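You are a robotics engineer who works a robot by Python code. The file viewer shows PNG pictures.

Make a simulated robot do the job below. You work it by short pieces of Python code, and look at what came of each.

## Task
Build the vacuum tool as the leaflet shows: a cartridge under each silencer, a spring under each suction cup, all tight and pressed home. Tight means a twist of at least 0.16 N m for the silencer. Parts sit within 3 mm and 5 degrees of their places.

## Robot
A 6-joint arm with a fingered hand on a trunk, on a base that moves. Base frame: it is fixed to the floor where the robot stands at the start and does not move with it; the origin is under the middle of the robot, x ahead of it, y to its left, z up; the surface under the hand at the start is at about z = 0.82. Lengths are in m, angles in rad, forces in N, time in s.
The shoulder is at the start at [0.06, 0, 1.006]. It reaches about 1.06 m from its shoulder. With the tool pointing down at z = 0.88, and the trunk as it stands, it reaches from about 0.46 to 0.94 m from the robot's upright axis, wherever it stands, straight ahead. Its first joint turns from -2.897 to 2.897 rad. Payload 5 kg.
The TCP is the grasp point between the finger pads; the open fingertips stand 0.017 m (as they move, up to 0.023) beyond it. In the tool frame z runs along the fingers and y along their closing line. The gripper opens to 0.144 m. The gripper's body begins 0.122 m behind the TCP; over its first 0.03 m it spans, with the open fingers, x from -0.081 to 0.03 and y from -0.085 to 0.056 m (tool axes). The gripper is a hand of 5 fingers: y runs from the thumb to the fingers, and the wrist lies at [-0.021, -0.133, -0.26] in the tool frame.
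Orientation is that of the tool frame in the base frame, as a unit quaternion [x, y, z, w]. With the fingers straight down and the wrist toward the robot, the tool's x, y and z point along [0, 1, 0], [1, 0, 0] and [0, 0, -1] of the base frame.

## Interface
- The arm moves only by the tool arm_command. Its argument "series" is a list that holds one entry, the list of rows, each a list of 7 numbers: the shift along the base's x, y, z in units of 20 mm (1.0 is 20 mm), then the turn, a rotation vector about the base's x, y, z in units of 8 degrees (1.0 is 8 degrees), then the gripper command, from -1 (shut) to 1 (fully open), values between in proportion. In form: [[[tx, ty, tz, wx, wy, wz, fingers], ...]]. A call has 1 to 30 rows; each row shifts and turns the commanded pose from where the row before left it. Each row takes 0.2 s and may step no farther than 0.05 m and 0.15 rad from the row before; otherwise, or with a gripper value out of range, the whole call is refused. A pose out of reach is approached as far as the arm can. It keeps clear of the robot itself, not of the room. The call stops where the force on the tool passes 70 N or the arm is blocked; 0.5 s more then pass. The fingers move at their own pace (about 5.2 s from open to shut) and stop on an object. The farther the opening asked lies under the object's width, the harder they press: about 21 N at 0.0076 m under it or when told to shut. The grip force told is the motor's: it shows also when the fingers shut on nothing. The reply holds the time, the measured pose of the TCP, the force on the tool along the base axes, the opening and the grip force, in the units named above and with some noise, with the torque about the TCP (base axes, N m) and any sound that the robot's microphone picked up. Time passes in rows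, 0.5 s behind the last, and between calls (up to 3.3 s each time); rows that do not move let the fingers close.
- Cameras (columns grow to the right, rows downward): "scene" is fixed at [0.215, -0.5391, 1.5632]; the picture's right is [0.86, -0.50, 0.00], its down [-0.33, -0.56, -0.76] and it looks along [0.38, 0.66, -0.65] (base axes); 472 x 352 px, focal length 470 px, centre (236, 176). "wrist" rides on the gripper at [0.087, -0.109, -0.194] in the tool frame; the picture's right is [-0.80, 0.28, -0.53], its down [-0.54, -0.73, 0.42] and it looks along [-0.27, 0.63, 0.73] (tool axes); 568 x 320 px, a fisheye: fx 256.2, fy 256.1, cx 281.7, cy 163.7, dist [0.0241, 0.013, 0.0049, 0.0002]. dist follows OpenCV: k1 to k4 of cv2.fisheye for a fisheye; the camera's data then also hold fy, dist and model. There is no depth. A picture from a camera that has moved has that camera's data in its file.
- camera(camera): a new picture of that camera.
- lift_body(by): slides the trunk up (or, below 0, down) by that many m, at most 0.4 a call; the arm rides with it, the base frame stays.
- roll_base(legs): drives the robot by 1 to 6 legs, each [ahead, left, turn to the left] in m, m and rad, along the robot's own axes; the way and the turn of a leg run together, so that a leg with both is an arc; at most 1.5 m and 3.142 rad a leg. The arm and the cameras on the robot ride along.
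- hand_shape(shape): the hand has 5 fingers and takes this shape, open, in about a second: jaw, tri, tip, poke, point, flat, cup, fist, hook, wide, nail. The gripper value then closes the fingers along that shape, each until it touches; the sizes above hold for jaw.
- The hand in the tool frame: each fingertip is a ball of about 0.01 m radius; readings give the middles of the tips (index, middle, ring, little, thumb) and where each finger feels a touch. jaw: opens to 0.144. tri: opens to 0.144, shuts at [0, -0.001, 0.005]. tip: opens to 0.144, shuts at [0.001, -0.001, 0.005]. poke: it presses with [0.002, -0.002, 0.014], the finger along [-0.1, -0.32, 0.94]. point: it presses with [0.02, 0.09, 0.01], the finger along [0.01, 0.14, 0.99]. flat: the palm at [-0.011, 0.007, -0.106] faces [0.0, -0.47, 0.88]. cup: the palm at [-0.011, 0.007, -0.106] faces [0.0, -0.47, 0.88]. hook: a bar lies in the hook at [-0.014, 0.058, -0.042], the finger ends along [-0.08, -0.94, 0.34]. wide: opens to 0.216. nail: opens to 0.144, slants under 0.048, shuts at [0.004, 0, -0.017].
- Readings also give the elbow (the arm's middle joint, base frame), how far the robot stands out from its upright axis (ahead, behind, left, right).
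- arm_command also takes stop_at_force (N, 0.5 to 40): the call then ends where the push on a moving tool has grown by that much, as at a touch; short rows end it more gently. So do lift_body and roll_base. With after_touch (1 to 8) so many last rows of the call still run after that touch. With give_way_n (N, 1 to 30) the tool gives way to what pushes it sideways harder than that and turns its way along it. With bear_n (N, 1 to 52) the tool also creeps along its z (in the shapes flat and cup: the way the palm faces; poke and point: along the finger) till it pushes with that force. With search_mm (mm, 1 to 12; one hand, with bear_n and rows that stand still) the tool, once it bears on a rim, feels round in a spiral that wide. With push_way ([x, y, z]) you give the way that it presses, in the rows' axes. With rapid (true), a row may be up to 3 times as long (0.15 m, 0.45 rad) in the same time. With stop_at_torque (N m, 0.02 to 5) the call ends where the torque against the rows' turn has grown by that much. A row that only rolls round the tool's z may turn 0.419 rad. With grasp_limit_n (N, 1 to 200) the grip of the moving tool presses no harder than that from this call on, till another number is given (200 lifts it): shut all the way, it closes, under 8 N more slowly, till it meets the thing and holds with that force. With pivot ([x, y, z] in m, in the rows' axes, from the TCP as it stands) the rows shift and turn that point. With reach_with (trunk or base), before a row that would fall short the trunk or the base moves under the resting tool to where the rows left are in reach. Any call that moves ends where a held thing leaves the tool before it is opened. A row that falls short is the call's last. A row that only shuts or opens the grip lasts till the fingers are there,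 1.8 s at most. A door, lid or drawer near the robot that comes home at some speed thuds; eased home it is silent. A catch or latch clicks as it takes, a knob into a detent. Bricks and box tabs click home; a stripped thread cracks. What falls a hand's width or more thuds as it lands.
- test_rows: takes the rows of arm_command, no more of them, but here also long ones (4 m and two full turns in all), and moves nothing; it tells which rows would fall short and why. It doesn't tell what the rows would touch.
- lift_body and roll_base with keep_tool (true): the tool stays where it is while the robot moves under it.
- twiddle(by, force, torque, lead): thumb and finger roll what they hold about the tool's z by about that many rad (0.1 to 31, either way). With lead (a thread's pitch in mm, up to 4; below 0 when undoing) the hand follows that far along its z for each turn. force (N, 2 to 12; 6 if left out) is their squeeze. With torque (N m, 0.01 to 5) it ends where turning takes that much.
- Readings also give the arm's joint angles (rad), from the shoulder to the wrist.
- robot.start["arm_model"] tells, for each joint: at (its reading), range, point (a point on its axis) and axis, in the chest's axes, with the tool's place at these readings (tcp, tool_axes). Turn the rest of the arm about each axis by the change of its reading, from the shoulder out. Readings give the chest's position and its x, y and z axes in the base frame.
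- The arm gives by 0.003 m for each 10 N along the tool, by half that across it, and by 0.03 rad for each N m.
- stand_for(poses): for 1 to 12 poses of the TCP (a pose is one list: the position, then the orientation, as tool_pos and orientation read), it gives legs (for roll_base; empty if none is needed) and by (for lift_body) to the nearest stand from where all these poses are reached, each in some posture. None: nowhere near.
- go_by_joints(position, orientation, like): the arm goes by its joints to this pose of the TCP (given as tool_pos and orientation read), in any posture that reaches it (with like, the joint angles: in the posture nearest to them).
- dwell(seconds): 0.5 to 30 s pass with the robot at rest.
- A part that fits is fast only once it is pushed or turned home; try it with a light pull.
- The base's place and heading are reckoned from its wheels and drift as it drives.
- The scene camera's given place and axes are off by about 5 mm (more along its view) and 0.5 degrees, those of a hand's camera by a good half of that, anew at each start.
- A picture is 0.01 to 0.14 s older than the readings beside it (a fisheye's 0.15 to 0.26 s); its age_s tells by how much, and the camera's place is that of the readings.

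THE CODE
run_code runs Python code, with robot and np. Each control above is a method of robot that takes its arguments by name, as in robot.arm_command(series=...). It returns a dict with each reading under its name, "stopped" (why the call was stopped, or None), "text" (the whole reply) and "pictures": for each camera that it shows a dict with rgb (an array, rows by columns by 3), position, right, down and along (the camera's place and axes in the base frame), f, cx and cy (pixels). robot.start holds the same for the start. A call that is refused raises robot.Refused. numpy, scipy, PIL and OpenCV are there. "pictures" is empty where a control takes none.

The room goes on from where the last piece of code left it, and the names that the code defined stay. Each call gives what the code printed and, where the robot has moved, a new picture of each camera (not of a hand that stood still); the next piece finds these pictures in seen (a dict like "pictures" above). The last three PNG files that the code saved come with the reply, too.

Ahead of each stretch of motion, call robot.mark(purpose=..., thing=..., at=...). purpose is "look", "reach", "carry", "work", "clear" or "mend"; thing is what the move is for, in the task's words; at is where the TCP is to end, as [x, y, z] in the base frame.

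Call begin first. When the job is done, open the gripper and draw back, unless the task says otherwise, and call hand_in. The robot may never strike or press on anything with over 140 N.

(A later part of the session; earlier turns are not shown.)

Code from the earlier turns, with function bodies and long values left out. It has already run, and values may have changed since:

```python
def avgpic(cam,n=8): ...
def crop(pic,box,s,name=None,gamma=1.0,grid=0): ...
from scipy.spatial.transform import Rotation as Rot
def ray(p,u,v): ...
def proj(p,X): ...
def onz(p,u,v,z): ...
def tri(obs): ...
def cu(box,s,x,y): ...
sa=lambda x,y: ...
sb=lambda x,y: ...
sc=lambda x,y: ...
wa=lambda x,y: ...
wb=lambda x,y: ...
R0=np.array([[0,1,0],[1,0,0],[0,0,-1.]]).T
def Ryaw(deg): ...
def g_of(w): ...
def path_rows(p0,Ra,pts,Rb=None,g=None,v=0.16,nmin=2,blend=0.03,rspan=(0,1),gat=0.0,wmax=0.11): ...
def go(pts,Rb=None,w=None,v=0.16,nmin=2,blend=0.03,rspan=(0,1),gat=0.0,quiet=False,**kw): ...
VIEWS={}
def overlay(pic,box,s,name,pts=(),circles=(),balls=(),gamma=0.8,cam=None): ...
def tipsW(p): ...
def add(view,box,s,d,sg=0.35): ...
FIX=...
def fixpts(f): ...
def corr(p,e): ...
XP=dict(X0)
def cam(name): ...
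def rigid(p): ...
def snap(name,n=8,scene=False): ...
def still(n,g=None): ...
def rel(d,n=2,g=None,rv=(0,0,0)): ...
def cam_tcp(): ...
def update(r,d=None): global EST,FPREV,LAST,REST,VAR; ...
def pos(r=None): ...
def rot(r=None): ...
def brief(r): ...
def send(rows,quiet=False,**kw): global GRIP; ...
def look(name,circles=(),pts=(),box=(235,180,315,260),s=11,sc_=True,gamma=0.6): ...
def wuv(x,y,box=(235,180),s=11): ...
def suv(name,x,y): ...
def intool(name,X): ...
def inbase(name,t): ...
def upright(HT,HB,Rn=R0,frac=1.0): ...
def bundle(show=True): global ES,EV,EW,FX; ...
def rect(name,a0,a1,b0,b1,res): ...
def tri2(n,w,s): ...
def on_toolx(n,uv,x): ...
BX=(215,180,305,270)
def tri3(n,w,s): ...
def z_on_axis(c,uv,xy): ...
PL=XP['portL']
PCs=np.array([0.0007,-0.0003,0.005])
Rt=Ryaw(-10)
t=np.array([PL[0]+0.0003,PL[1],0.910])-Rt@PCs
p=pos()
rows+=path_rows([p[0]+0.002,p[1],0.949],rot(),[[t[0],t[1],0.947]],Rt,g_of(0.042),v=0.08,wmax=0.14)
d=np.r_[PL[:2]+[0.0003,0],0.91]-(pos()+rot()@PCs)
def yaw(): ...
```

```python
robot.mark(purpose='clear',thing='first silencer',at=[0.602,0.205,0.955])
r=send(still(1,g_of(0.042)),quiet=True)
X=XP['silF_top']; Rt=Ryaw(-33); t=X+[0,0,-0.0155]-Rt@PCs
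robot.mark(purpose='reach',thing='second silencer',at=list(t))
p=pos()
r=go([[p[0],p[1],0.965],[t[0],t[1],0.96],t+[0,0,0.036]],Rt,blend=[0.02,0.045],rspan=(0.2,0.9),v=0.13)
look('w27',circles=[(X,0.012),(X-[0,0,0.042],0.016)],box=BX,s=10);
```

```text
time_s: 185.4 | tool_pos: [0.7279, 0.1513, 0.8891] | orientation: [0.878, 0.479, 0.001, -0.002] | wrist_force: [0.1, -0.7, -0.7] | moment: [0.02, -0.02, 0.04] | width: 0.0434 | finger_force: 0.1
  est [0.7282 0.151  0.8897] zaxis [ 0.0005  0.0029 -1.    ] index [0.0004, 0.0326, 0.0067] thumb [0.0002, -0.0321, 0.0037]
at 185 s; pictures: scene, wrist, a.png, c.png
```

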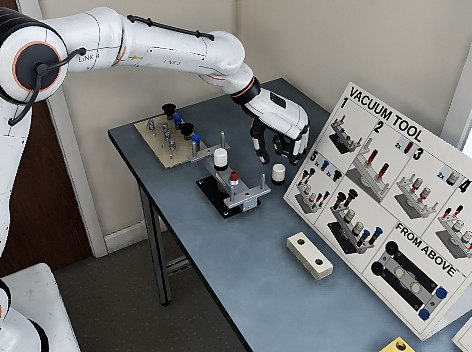

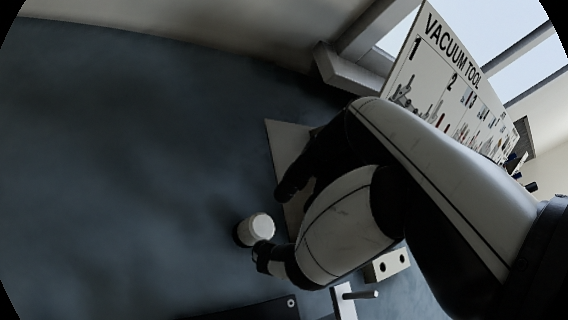

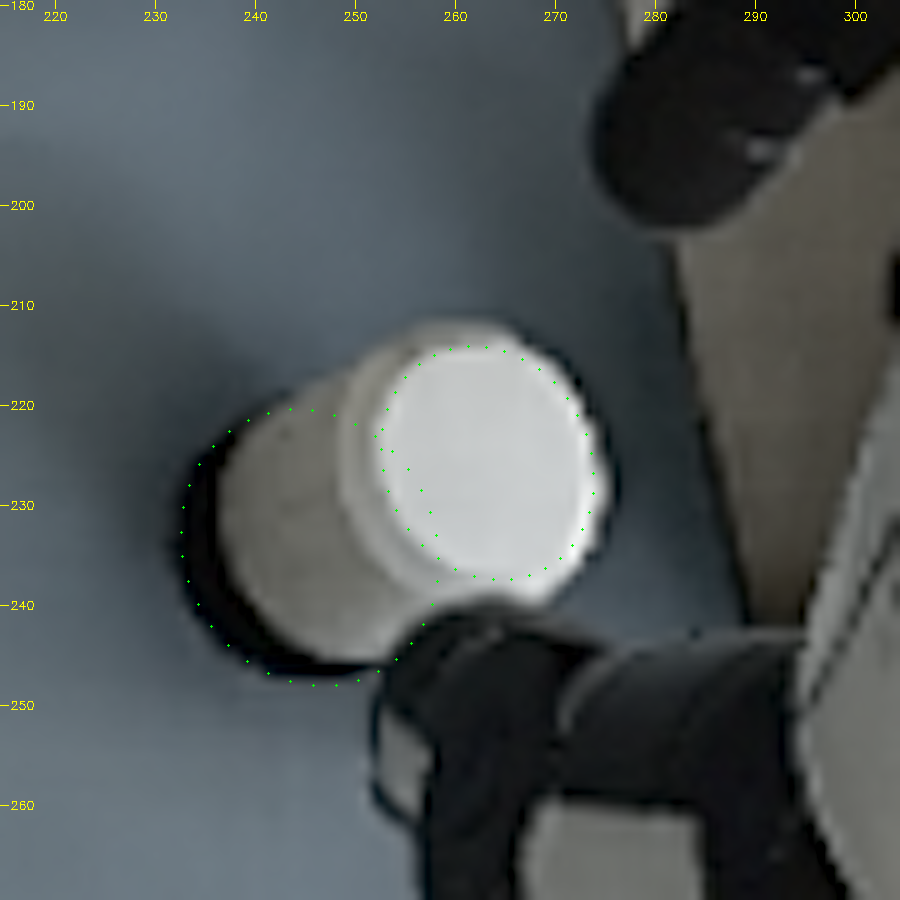

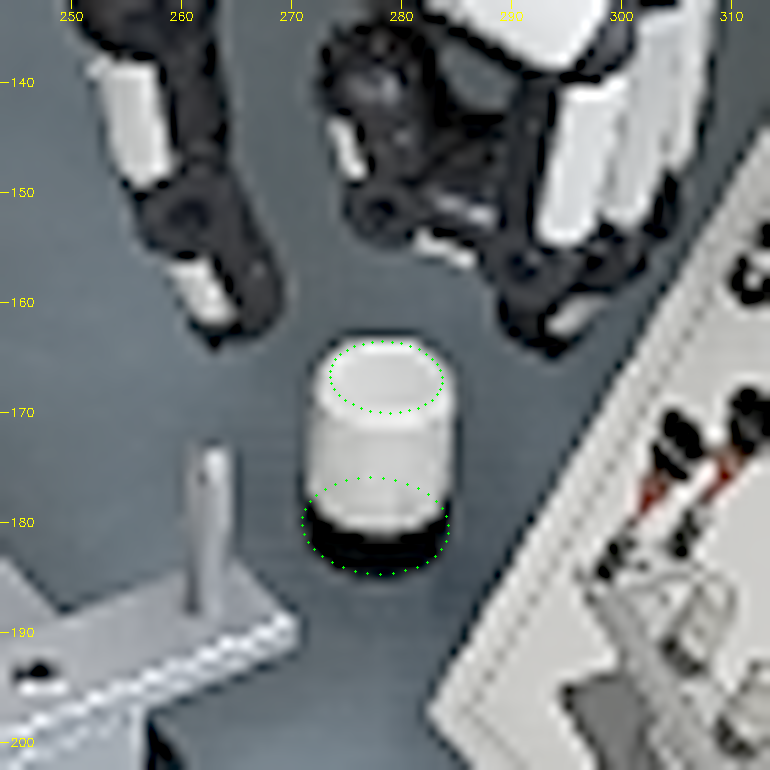

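```python
t=X+[0.0002,0.0003,-0.0155]-rot()@PCs
r=send(rel(t-pos(),7),stop_at_force=2.5)
if not r['stopped']:
    d=t-pos(); d[2]=0
    r=send(rel(d,1,g_of(0.036))+still(2,-1),grasp_limit_n=15)
    robot.mark(purpose='carry',thing='second silencer',at=[0.6015,0.1445,0.919])
    r=send(rel([0,0,0.004],1)+rel([0,0,0.030],4))
look('w28',box=BX,s=10);
```

```text
time_s: 187.4 | tool_pos: [0.7283, 0.1503, 0.8556] | orientation: [0.878, 0.479, 0.001, -0.002] | wrist_force: [-0.2, 0.1, 0.7] | moment: [-0.01, 0.02, 0.03] | width: 0.0434 | finger_force: 0.2
  est [0.7282 0.1505 0.8549] zaxis [ 0.0004  0.0037 -1.    ] index [0.0004, 0.0326, 0.0067] thumb [0.0002, -0.0321, 0.0037]
time_s: 189.1 | tool_pos: [0.7281, 0.1514, 0.8563] | orientation: [0.878, 0.479, 0.001, -0.002] | wrist_force: [-0.4, -0.1, -0.7] | mean force: [0.01, 0.15, 0.21] | moment: [0.02, 0.02, 0.0] | width: 0.0339 | finger_force: 15.1 | touch: [[0.0011, 0.0139, 0.0039], -, -, -, [-0.0002, -0.0166, 0.0025]]
  est [0.7278 0.1509 0.8553] zaxis [ 0.0001  0.0031 -1.    ] index [0.0007, 0.0214, 0.0036] thumb [0.0005, -0.0238, 0.0031]
time_s: 190.6 | tool_pos: [0.7274, 0.1516, 0.8892] | orientation: [0.878, 0.479, 0.001, -0.002] | wrist_force: [0.0, 1.2, -0.1] | moment: [0.02, 0.02, 0.04] | width: 0.0339 | finger_force: 15.4 | touch: [[0.0015, 0.0143, 0.0043], -, -, -, [0.0, -0.0166, 0.003]]
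  est [0.7279 0.1509 0.8891] zaxis [ 0.0011  0.0039 -1.    ] index [0.0007, 0.0214, 0.0036] thumb [0.0005, -0.0238, 0.0031]
at 191 s; pictures: scene, wrist, a.png, c.png
```

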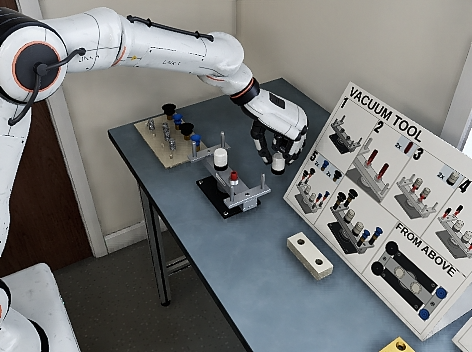

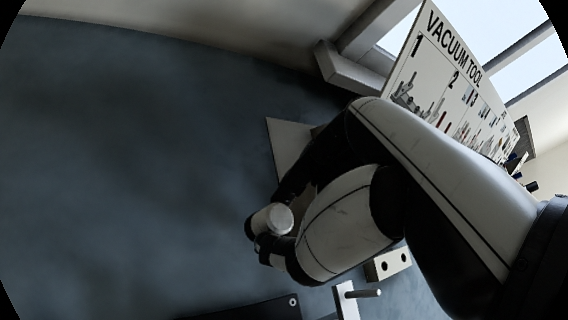

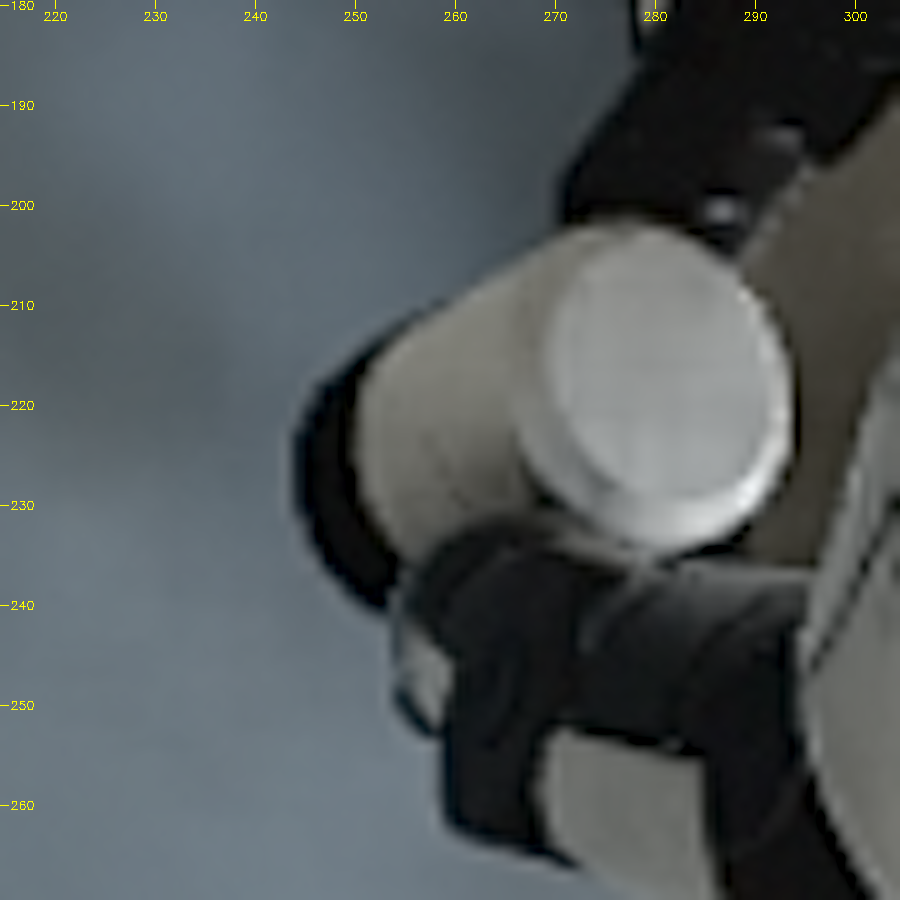

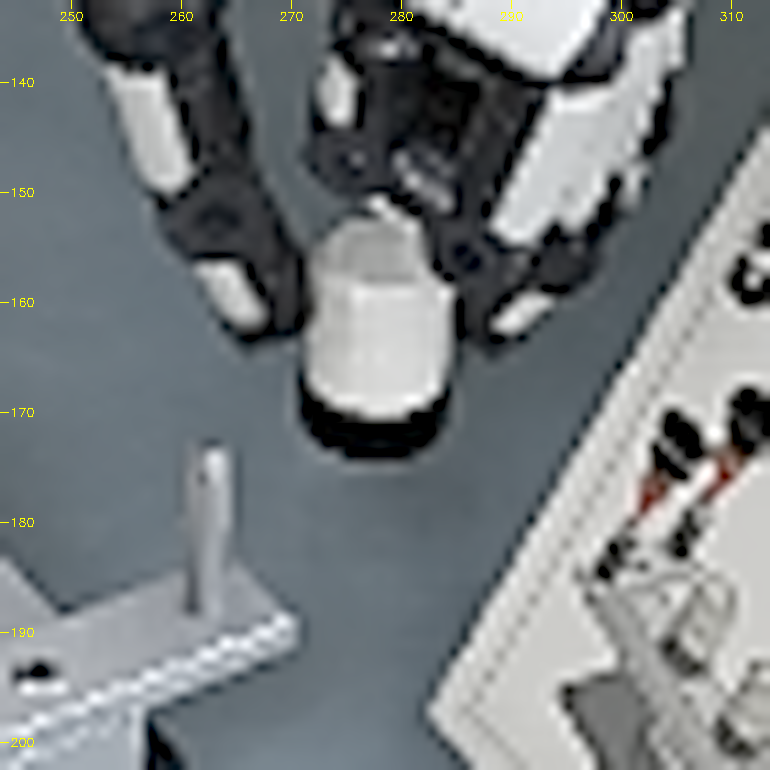

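```python
n='w28'
top,e=tri3(n,(660,362),(381,250)); HT=intool(n,top); print(top,e,HT)
HB=HT+np.array([-0.0002,0.0002,0.0425])
Rt=upright(HT,HB,Ryaw(8),frac=0.5)
tgt=XP['portR']+[0,0,0.019]-Rt@HB; print(tgt)
p=pos()
r=go([[p[0],p[1],0.965],[tgt[0],tgt[1],0.965],tgt],Rt,blend=[0.04,0.015],v=0.12,rspan=(0.2,0.95),wmax=0.13)
look('w29',circles=[(XP['portR']-[0,0,0.009],0.011),(pos()+rot()@HB,0.016),(pos()+rot()@HT,0.012)],box=BX,s=10); print(pos()+rot()@HB)
```

```text
[0.7274 0.1535 0.899 ] [np.float64(1.3), np.float64(1.3)] [ 0.0019 -0.0018 -0.0099]
[0.6036 0.1429 0.9428]
time_s: 193.7 | tool_pos: [0.6021, 0.1436, 0.9436] | orientation: [0.658, 0.753, 0.001, -0.003] | wrist_force: [-0.1, -0.5, -0.3] | moment: [0.01, 0.01, 0.0] | width: 0.0334 | finger_force: 15.1 | touch: [[0.0013, 0.0141, 0.0035], -, -, -, [-0.0006, -0.017, 0.0032]]
  est [0.6026 0.1432 0.9432] zaxis [-0.0031  0.0044 -1.    ] index [0.0007, 0.0214, 0.0036] thumb [0.0012, -0.0239, 0.0037]
[0.6008 0.1448 0.9106]
at 194 s; pictures: scene, wrist, a.png, c.png
```

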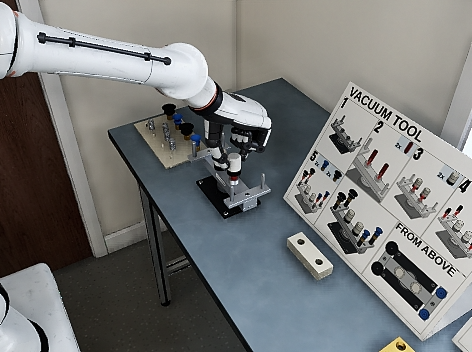

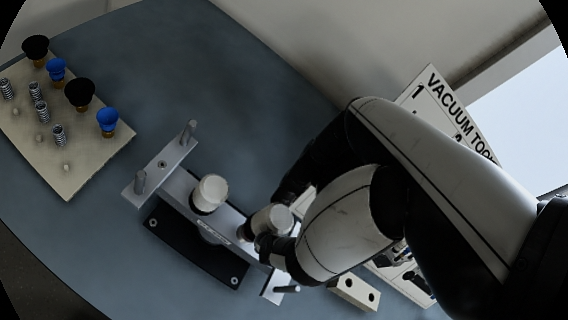

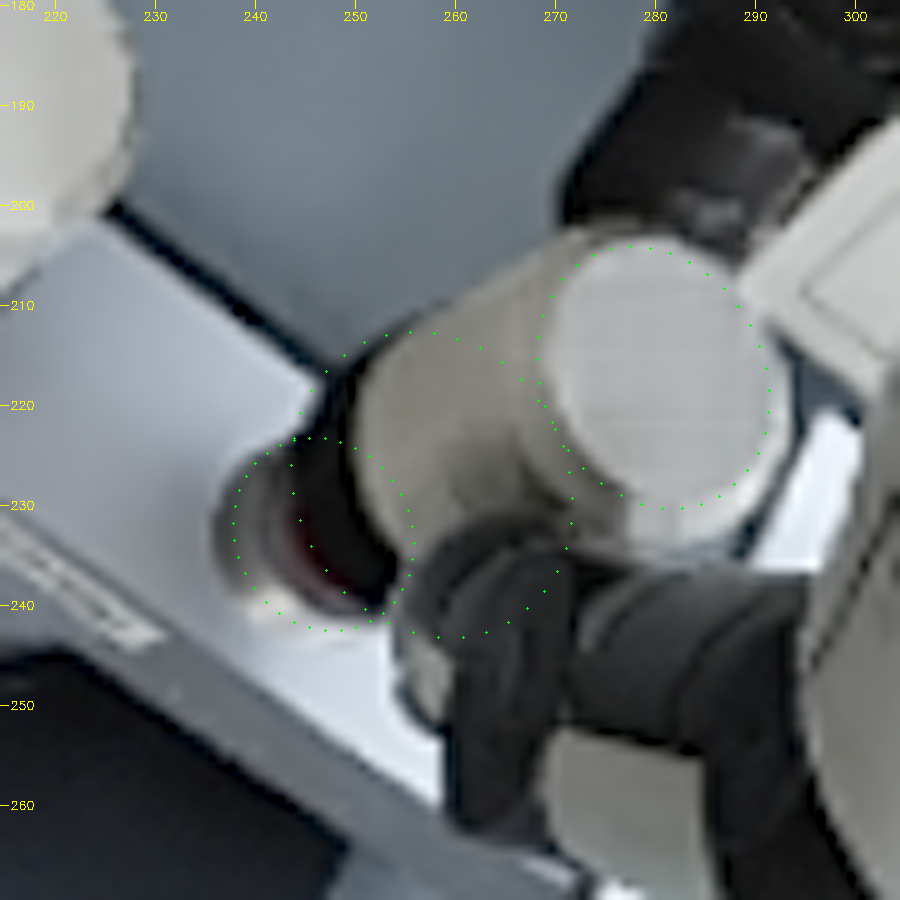

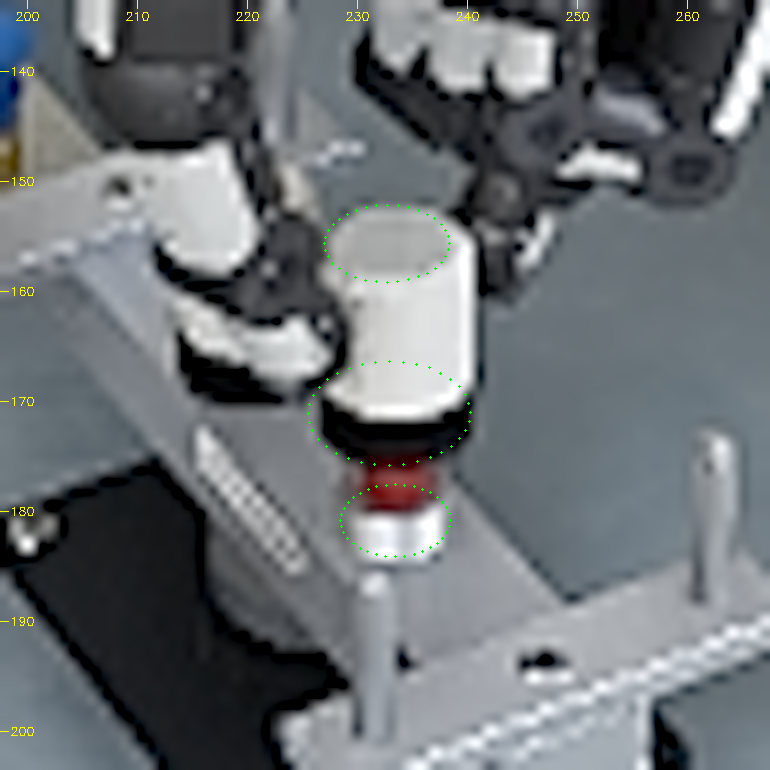

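```python
r=send(rel([-0.0003,0.0004,-0.005],1)+rel([0,0,-0.010],2)+rel([0,0,-0.014],7),stop_at_force=4)
HT=np.array([0.0012,-0.0009,-0.0099]); HB=HT+[0,0,0.0425]
look('w30',circles=[(XP['portR']-[0,0,0.009],0.011),(pos()+rot()@HB,0.016),(pos()+rot()@HT,0.012)],box=BX,s=10); print(pos()+rot()@HB,pos()+rot()@HT)
```

```text
time_s: 196.0 | tool_pos: [0.6025, 0.1442, 0.9207] | orientation: [0.656, 0.755, 0.0, -0.003] | wrist_force: [-1.1, 0.8, 0.9] | moment: [0.0, -0.01, 0.03] | width: 0.0334 | finger_force: 15.0 | touch: [[0.0024, 0.0134, 0.0043], -, -, -, [-0.0003, -0.016, 0.0028]] | stopped in row 9: the force on the tool changed by as much as was asked; the commanded pose now lies on the row's line, as far along as the tool got
  est [0.6028 0.144  0.9207] zaxis [-0.0039  0.0046 -1.    ] index [0.0007, 0.0214, 0.0036] thumb [0.0012, -0.0239, 0.0037]
[0.6016 0.1452 0.8881] [0.6018 0.145  0.9306]
at 196 s; pictures: scene, wrist, a.png, c.png
```

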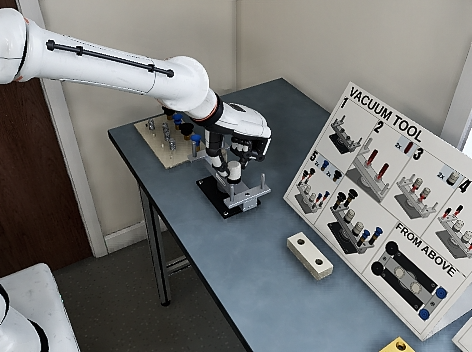

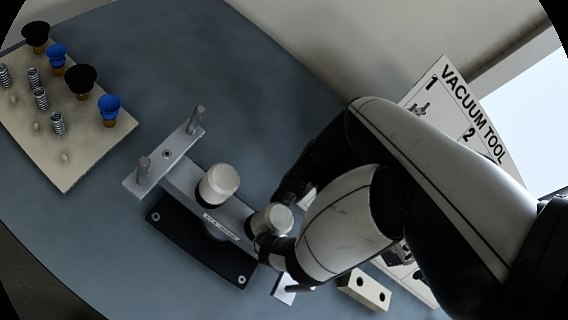

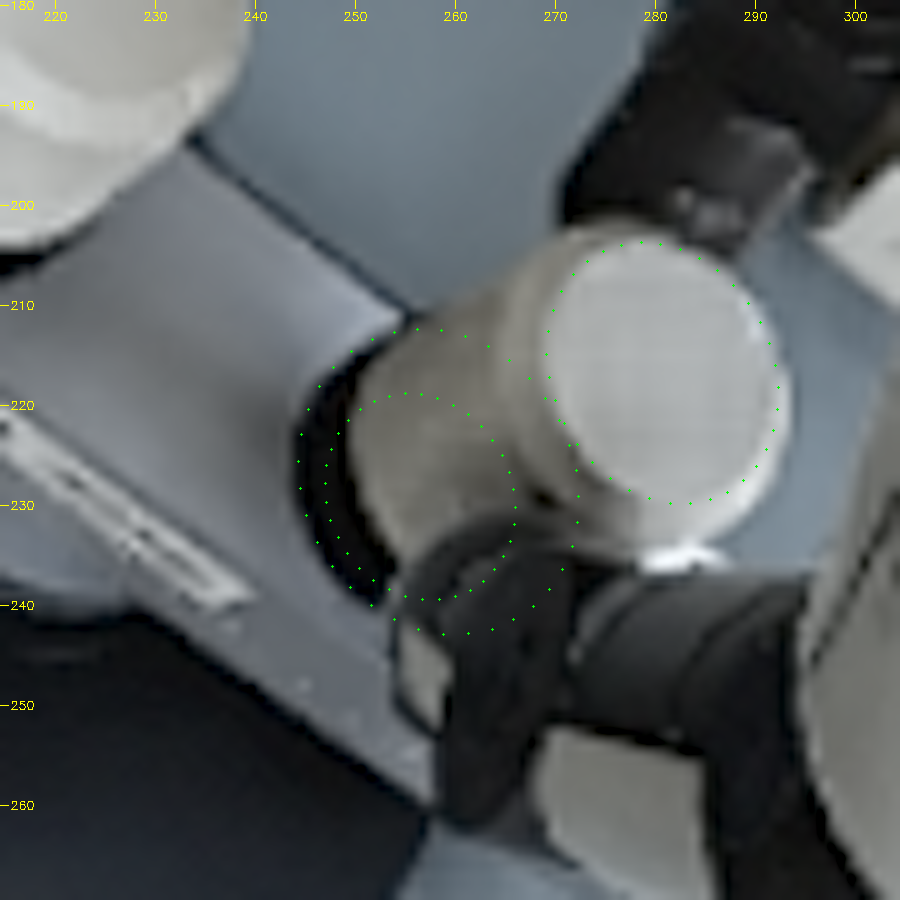

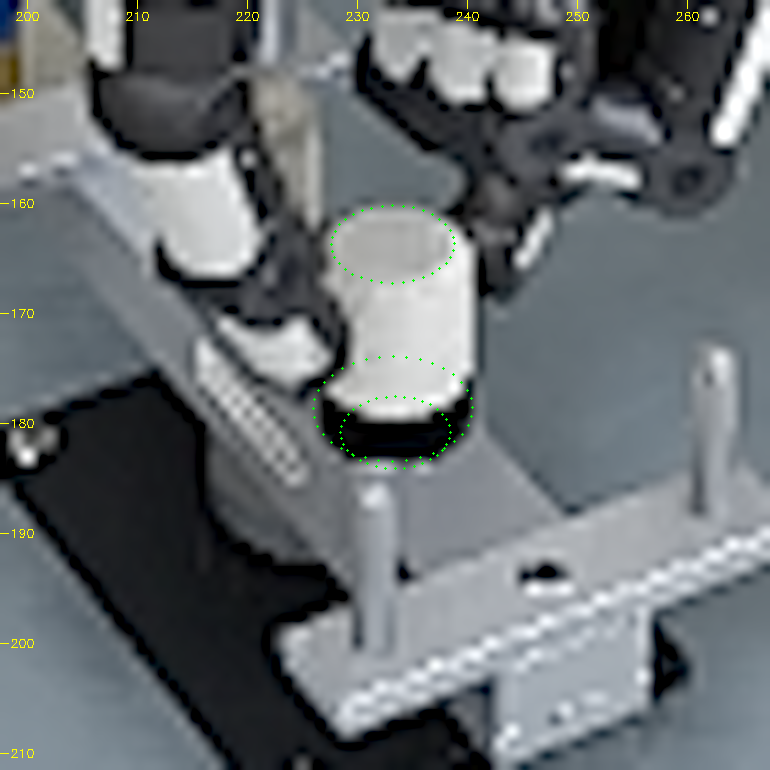

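```python
robot.mark(purpose='work',thing='second silencer',at=[0.6025,0.144,0.915])
r=robot.twiddle(by=19,force=9,torque=0.08,lead=2.0); update(r); brief(r); GRIP=g_of(r['width'])
PR=XP['portR']
look('w31',circles=[(np.r_[PR[:2],0.925],0.012),(np.r_[PR[:2],0.883],0.016)],box=BX,s=10); print(yaw())
```

```text
time_s: 234.0 | tool_pos: [0.6027, 0.1436, 0.9158] | orientation: [0.657, 0.754, 0.001, -0.002] | wrist_force: [0.6, 0.2, -0.4] | moment: [0.0, -0.01, 0.02] | width: 0.0402 | finger_force: 0.0 | fingers rolled: 14.643 | strokes: 19 | stopped: the twist at the wrist rose to the torque asked for
  est [0.6038 0.1436 0.9155] zaxis [-0.0021  0.0026 -1.    ] index [0.0, 0.0256, 0.0048] thumb [0.0022, -0.0292, 0.003]
7.837509472416406
at 234 s; pictures: scene, wrist, a.png, c.png
```

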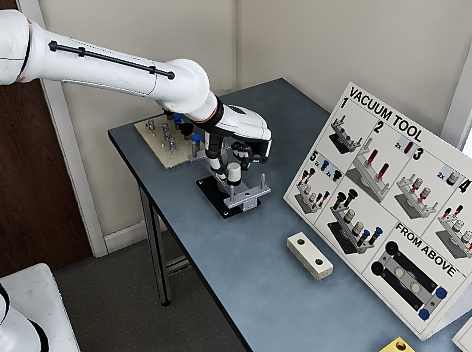

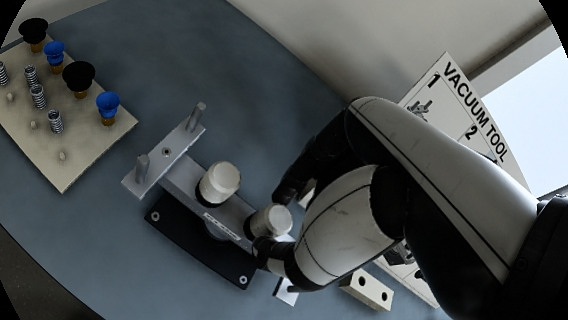

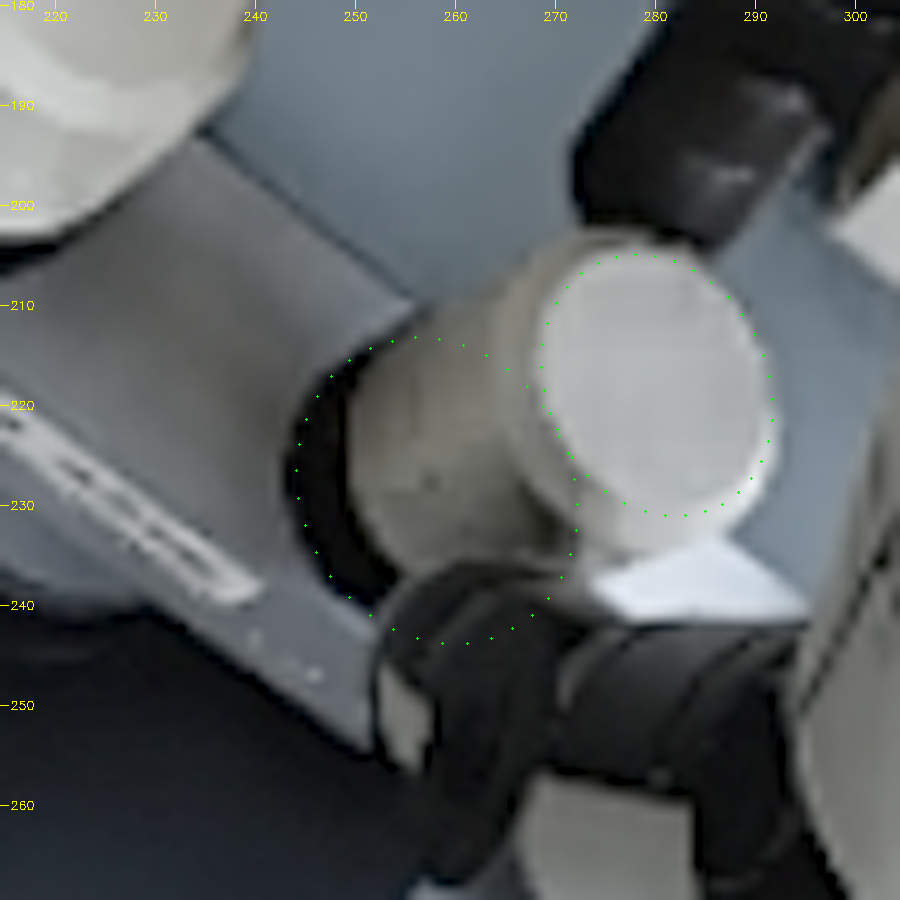

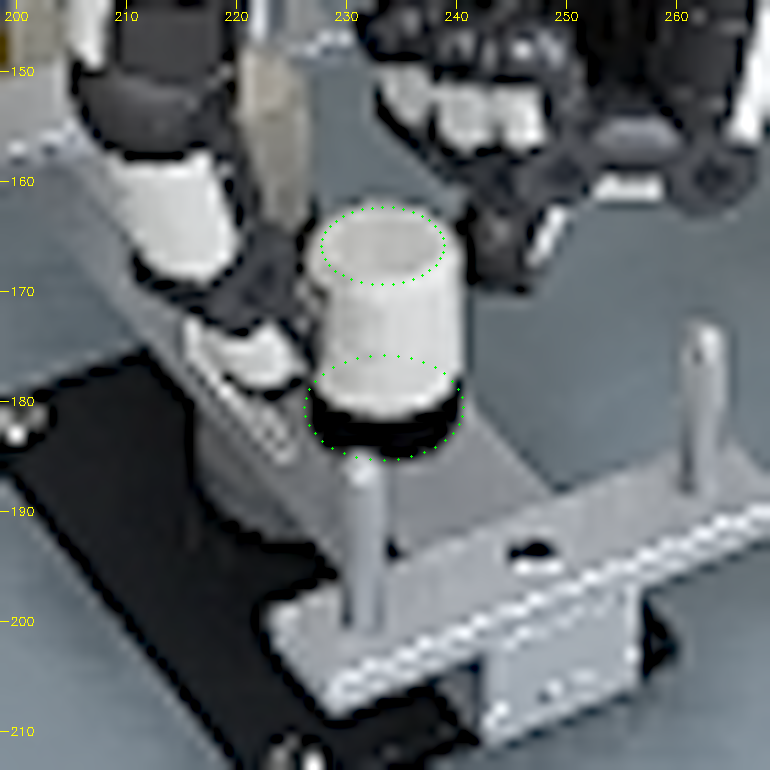

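```python
d=np.r_[PR[:2],0.91]-(pos()+rot()@np.array([0.0007,-0.001,0.005])); d[2]=0; print(d)
r=send(rel(d*0.7,1,g_of(0.035))+still(2,-1),grasp_limit_n=200)
piv=np.r_[PR[:2]-pos()[:2],0]; print(piv)
r=send(rel([0,0,0],24,rv=[0,0,-0.72]),stop_at_torque=0.24,pivot=[float(x) for x in piv]); print(yaw())
```

```text
[-0.001   0.0002  0.    ]
time_s: 235.8 | tool_pos: [0.6028, 0.1436, 0.9171] | orientation: [0.657, 0.754, 0.001, -0.002] | wrist_force: [-0.8, -0.9, 0.5] | mean force: [-0.4, -0.42, -0.24] | moment: [-0.01, -0.01, -0.05] | width: 0.0262 | finger_force: 21.0 | touch: [[0.0009, 0.0138, 0.005], -, -, -, [0.001, -0.0159, 0.0048]]
  est [0.6032 0.1433 0.9159] zaxis [-0.0027  0.0016 -1.    ] index [0.001, 0.0196, 0.0052] thumb [-0.0006, -0.0239, 0.0043]
[-0.0015  0.0011  0.    ]
time_s: 238.8 | tool_pos: [0.6028, 0.1441, 0.9171] | orientation: [0.737, 0.676, 0.001, -0.005] | wrist_force: [-1.2, 0.3, -0.4] | moment: [0.0, 0.02, 0.23] | width: 0.0252 | finger_force: 21.2 | touch: [[0.0006, 0.0144, 0.0051], -, -, -, [-0.0006, -0.0158, 0.0039]] | stopped in row 9: the torque grew by the amount asked; the commanded pose is now the measured one
  est [0.6025 0.1432 0.9164] zaxis [-0.0042  0.0064 -1.    ] index [0.001, 0.0196, 0.0052] thumb [-0.0023, -0.0238, 0.0046]
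-4.8834525948684515
at 239 s; pictures: scene, wrist
```

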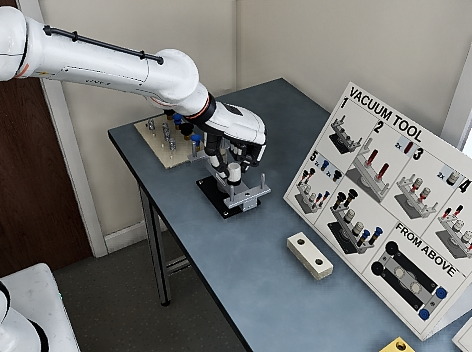

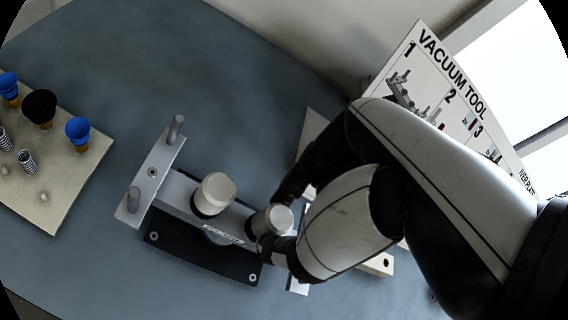

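```python
add('w17',(0,40),5,dict(trayNR=(499,1062,.7),blue2=(663,513,.5),blue1=(270,222,.5),black2=(455,362,.7),spr4=(363,631,.4),spr3=(222,489,.4),spr2=(146,366,.5),pin4=(452,851,.7),pin3=(235,690,.7),pin2=(49,534,.7)))
crop(VIEWS['w18'],(10,0,210,150),6,'a.png',0.7,10)
crop(VIEWS['w25'],(0,95,150,285),6,'b.png',0.7,10)
crop(VIEWS['w29'],(0,25,140,205),6,'c.png',0.7,10);
```

```text
at 239 s; pictures: a.png, b.png, c.png
```

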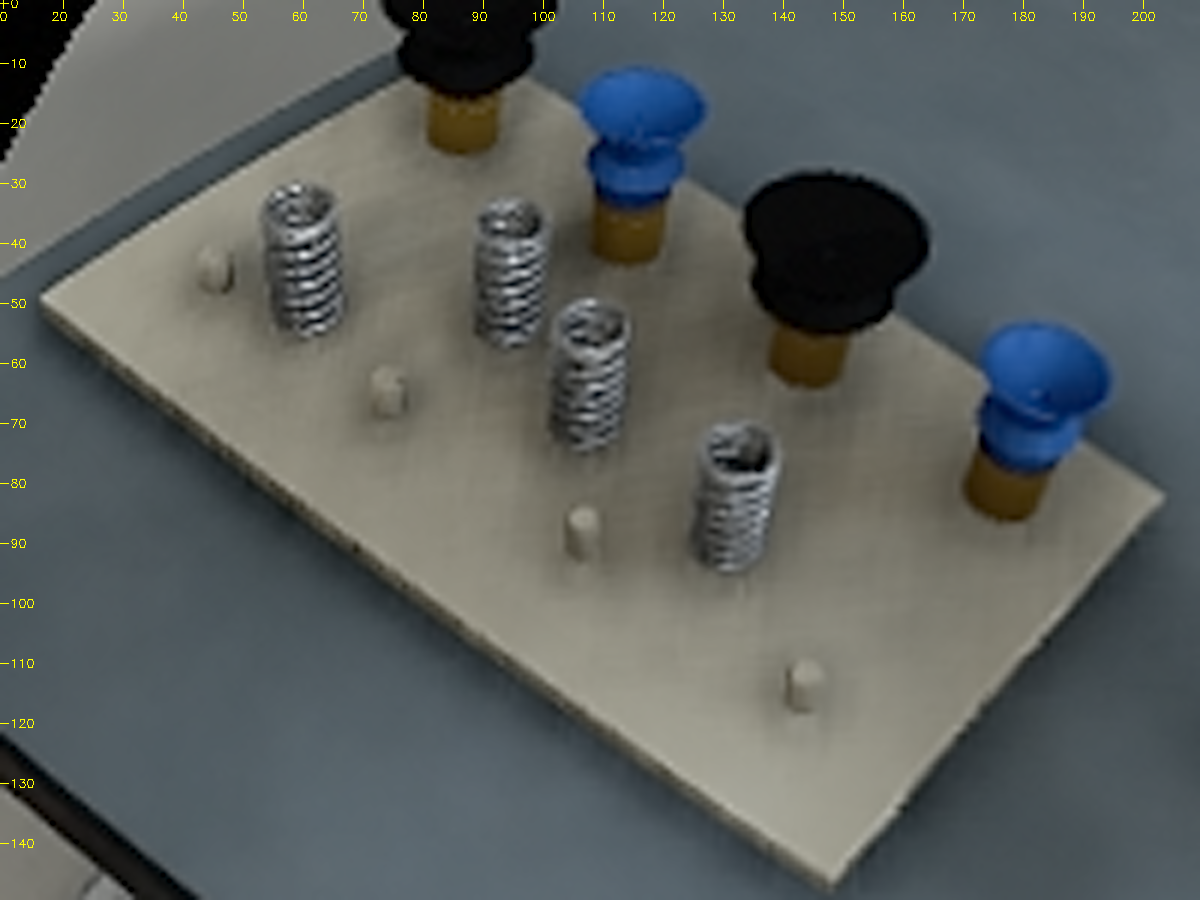

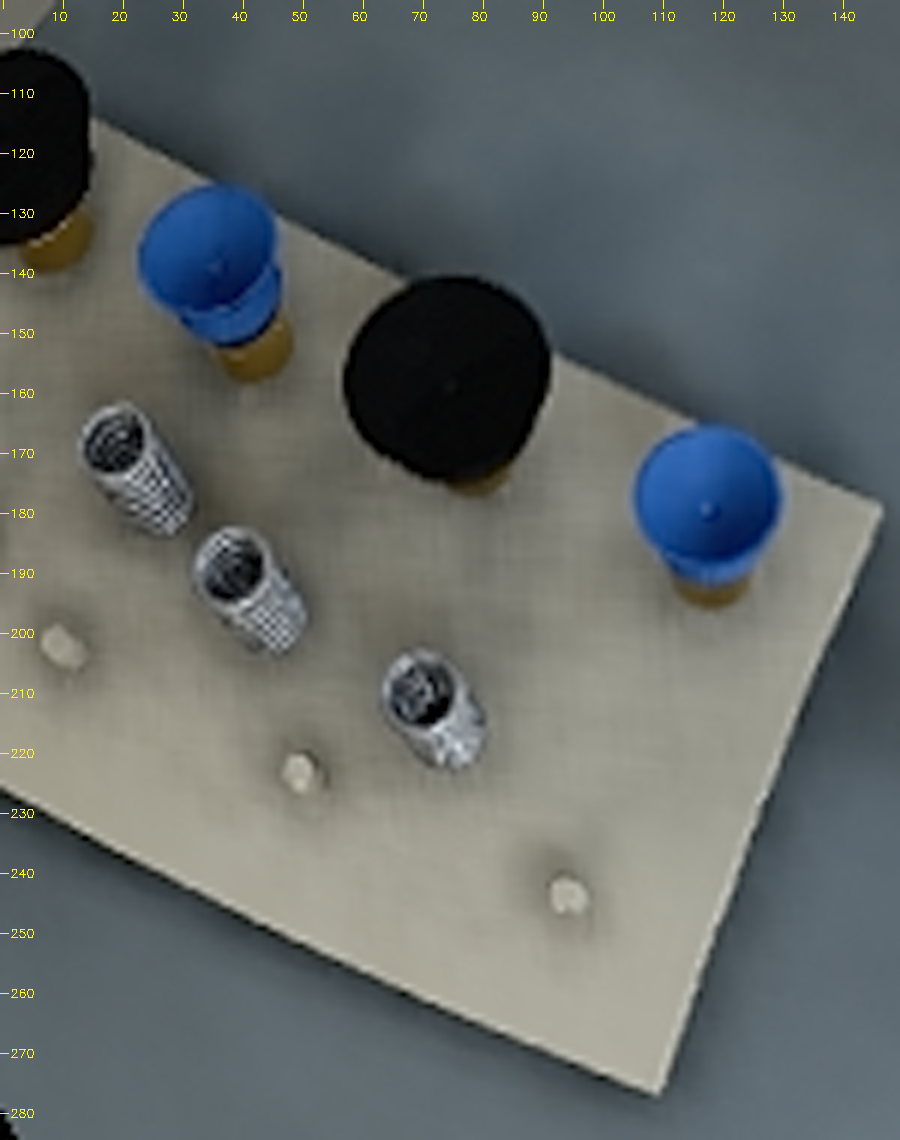

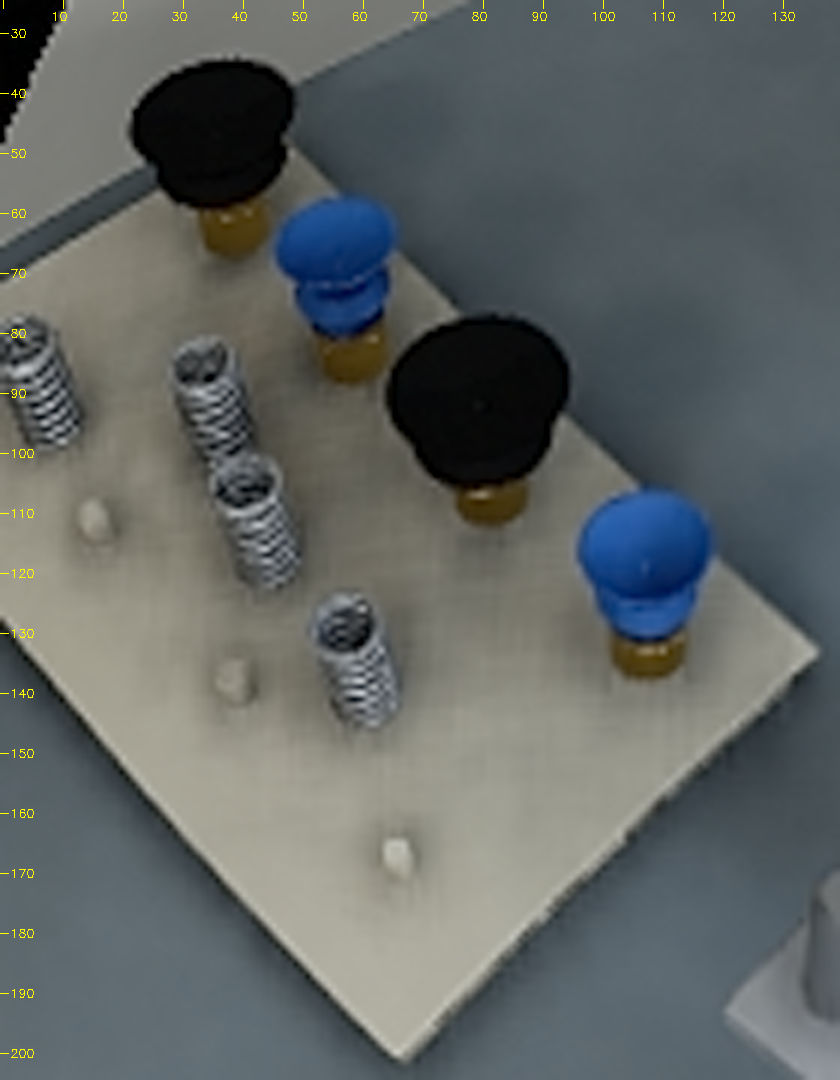

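```python
add('w18',(10,0),6,dict(trayNL=(38,298,.7),trayNR=(831,882,.7),spr1=(299,207,.5),spr2=(512,220,.5),spr3=(591,323,.5),spr4=(739,448,.5),blue1=(642,106,.5),blue2=(1045,371,.5),black2=(836,231,.8),pin2=(385,378,.7),pin3=(583,517,.7),pin4=(806,672,.7)))
add('w25',(0,95),6,dict(trayNR=(660,1097,.7),spr2=(115,441,.5),spr3=(231,567,.4),spr4=(419,691,.4),blue1=(208,248,.5),blue2=(707,496,.5),black2=(447,368,.7),pin2=(57,641,.7),pin3=(297,771,.7),pin4=(567,895,.7)))
add('w29',(0,25),6,dict(trayNR=(402,1064,.7),spr1=(22,343,.7),spr2=(204,363,.5),spr3=(244,483,.5),spr4=(345,626,.4),blue1=(336,241,.5),blue2=(645,546,.5),black2=(479,388,.7),black1=(213,115,.7),pin3=(231,672,.7),pin4=(396,851,.7)))
add('w17',(0,40),5,dict(black1=(113,99,.7)))
bundle()
for k in ('spr1','spr2','spr3','spr4','spr4b','blue1','blue2','black1','black2','trayNR','pin2','pin3','pin4')+tuple(FIX[:4]): print(k,XP[k])
ZT=XP['trayNR'][2]
def traycirc():
    cs=[]
    for k in('spr1','spr2','spr3','spr4'): cs+=[(XP[k],0.0072),(np.r_[XP[k][:2],ZT],0.0072)]
    for k in('blue1','blue2'): cs+=[(XP[k],0.0135),(np.r_[XP[k][:2],ZT],0.008)]
    for k in('black1','black2'): cs+=[(XP[k],0.020),(np.r_[XP[k][:2],ZT],0.008)]
    return cs
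overlay(VIEWS['w18'],(40,0,210,110),7,'a.png',circles=traycirc(),cam=cam('w18'),gamma=0.6)
overlay(VIEWS['w25'],(0,95,150,235),7,'b.png',circles=traycirc(),cam=cam('w25'),gamma=0.6)
overlay(VIEWS['w24'],(175,245,310,320),8,'c.png',circles=[(XP[k],0.004) for k in FIX[:8]],cam=cam('w24'),gamma=0.6);
```

```text
rms 0.5091706955165965 tool res [ 0.1231  1.0298 -0.0938  0.3121  0.4669  0.1777  0.3005 -1.5254 -0.1594  0.1553 -0.2923  0.0858 -0.1847 -0.5073]
ES [-0.001  -0.003  -0.0023  0.0036 -0.0022  0.0054]
EW [ 0.0015 -0.0021  0.002  -0.0032  0.0037  0.0042] [0.0006 0.0006 0.0009 0.0015 0.0014 0.0018]
FX [0.6016 0.1749 0.0003 0.038  0.0878 0.9296 0.8889 0.03   0.8916 0.0393 0.0608 0.8293 0.8893]
sd [0.0004 0.0004 0.002  0.0001 0.0002 0.0009 0.001  0.0002 0.001  0.0002 0.0002 0.0011 0.001 ]
{'c1top': array([-0.0004, -0.0014, -0.0059])}
spr1 [0.5484 0.5042 0.8547]
spr2 [0.5751 0.4691 0.8547]
spr3 [0.565  0.4358 0.8547]
spr4 [0.5602 0.3929 0.8547]
spr4b [0.5596 0.3909 0.8288]
blue1 [0.6126 0.4699 0.8647]
blue2 [0.6124 0.3586 0.8647]
black1 [0.6123 0.5255 0.8649]
black2 [0.6127 0.4141 0.8649]
trayNR [0.5129 0.3303 0.8245]
pin2 [0.5407 0.4697 0.8349]
pin3 [0.5405 0.414  0.8349]
pin4 [0.5405 0.358  0.8349]
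postFL_top [0.6397 0.2627 0.9296]
postNL_top [0.5636 0.2627 0.9296]
postFR_top [0.6397 0.087  0.9296]
postNR_top [0.5636 0.087  0.9296]
at 239 s; pictures: a.png, b.png, c.png
```

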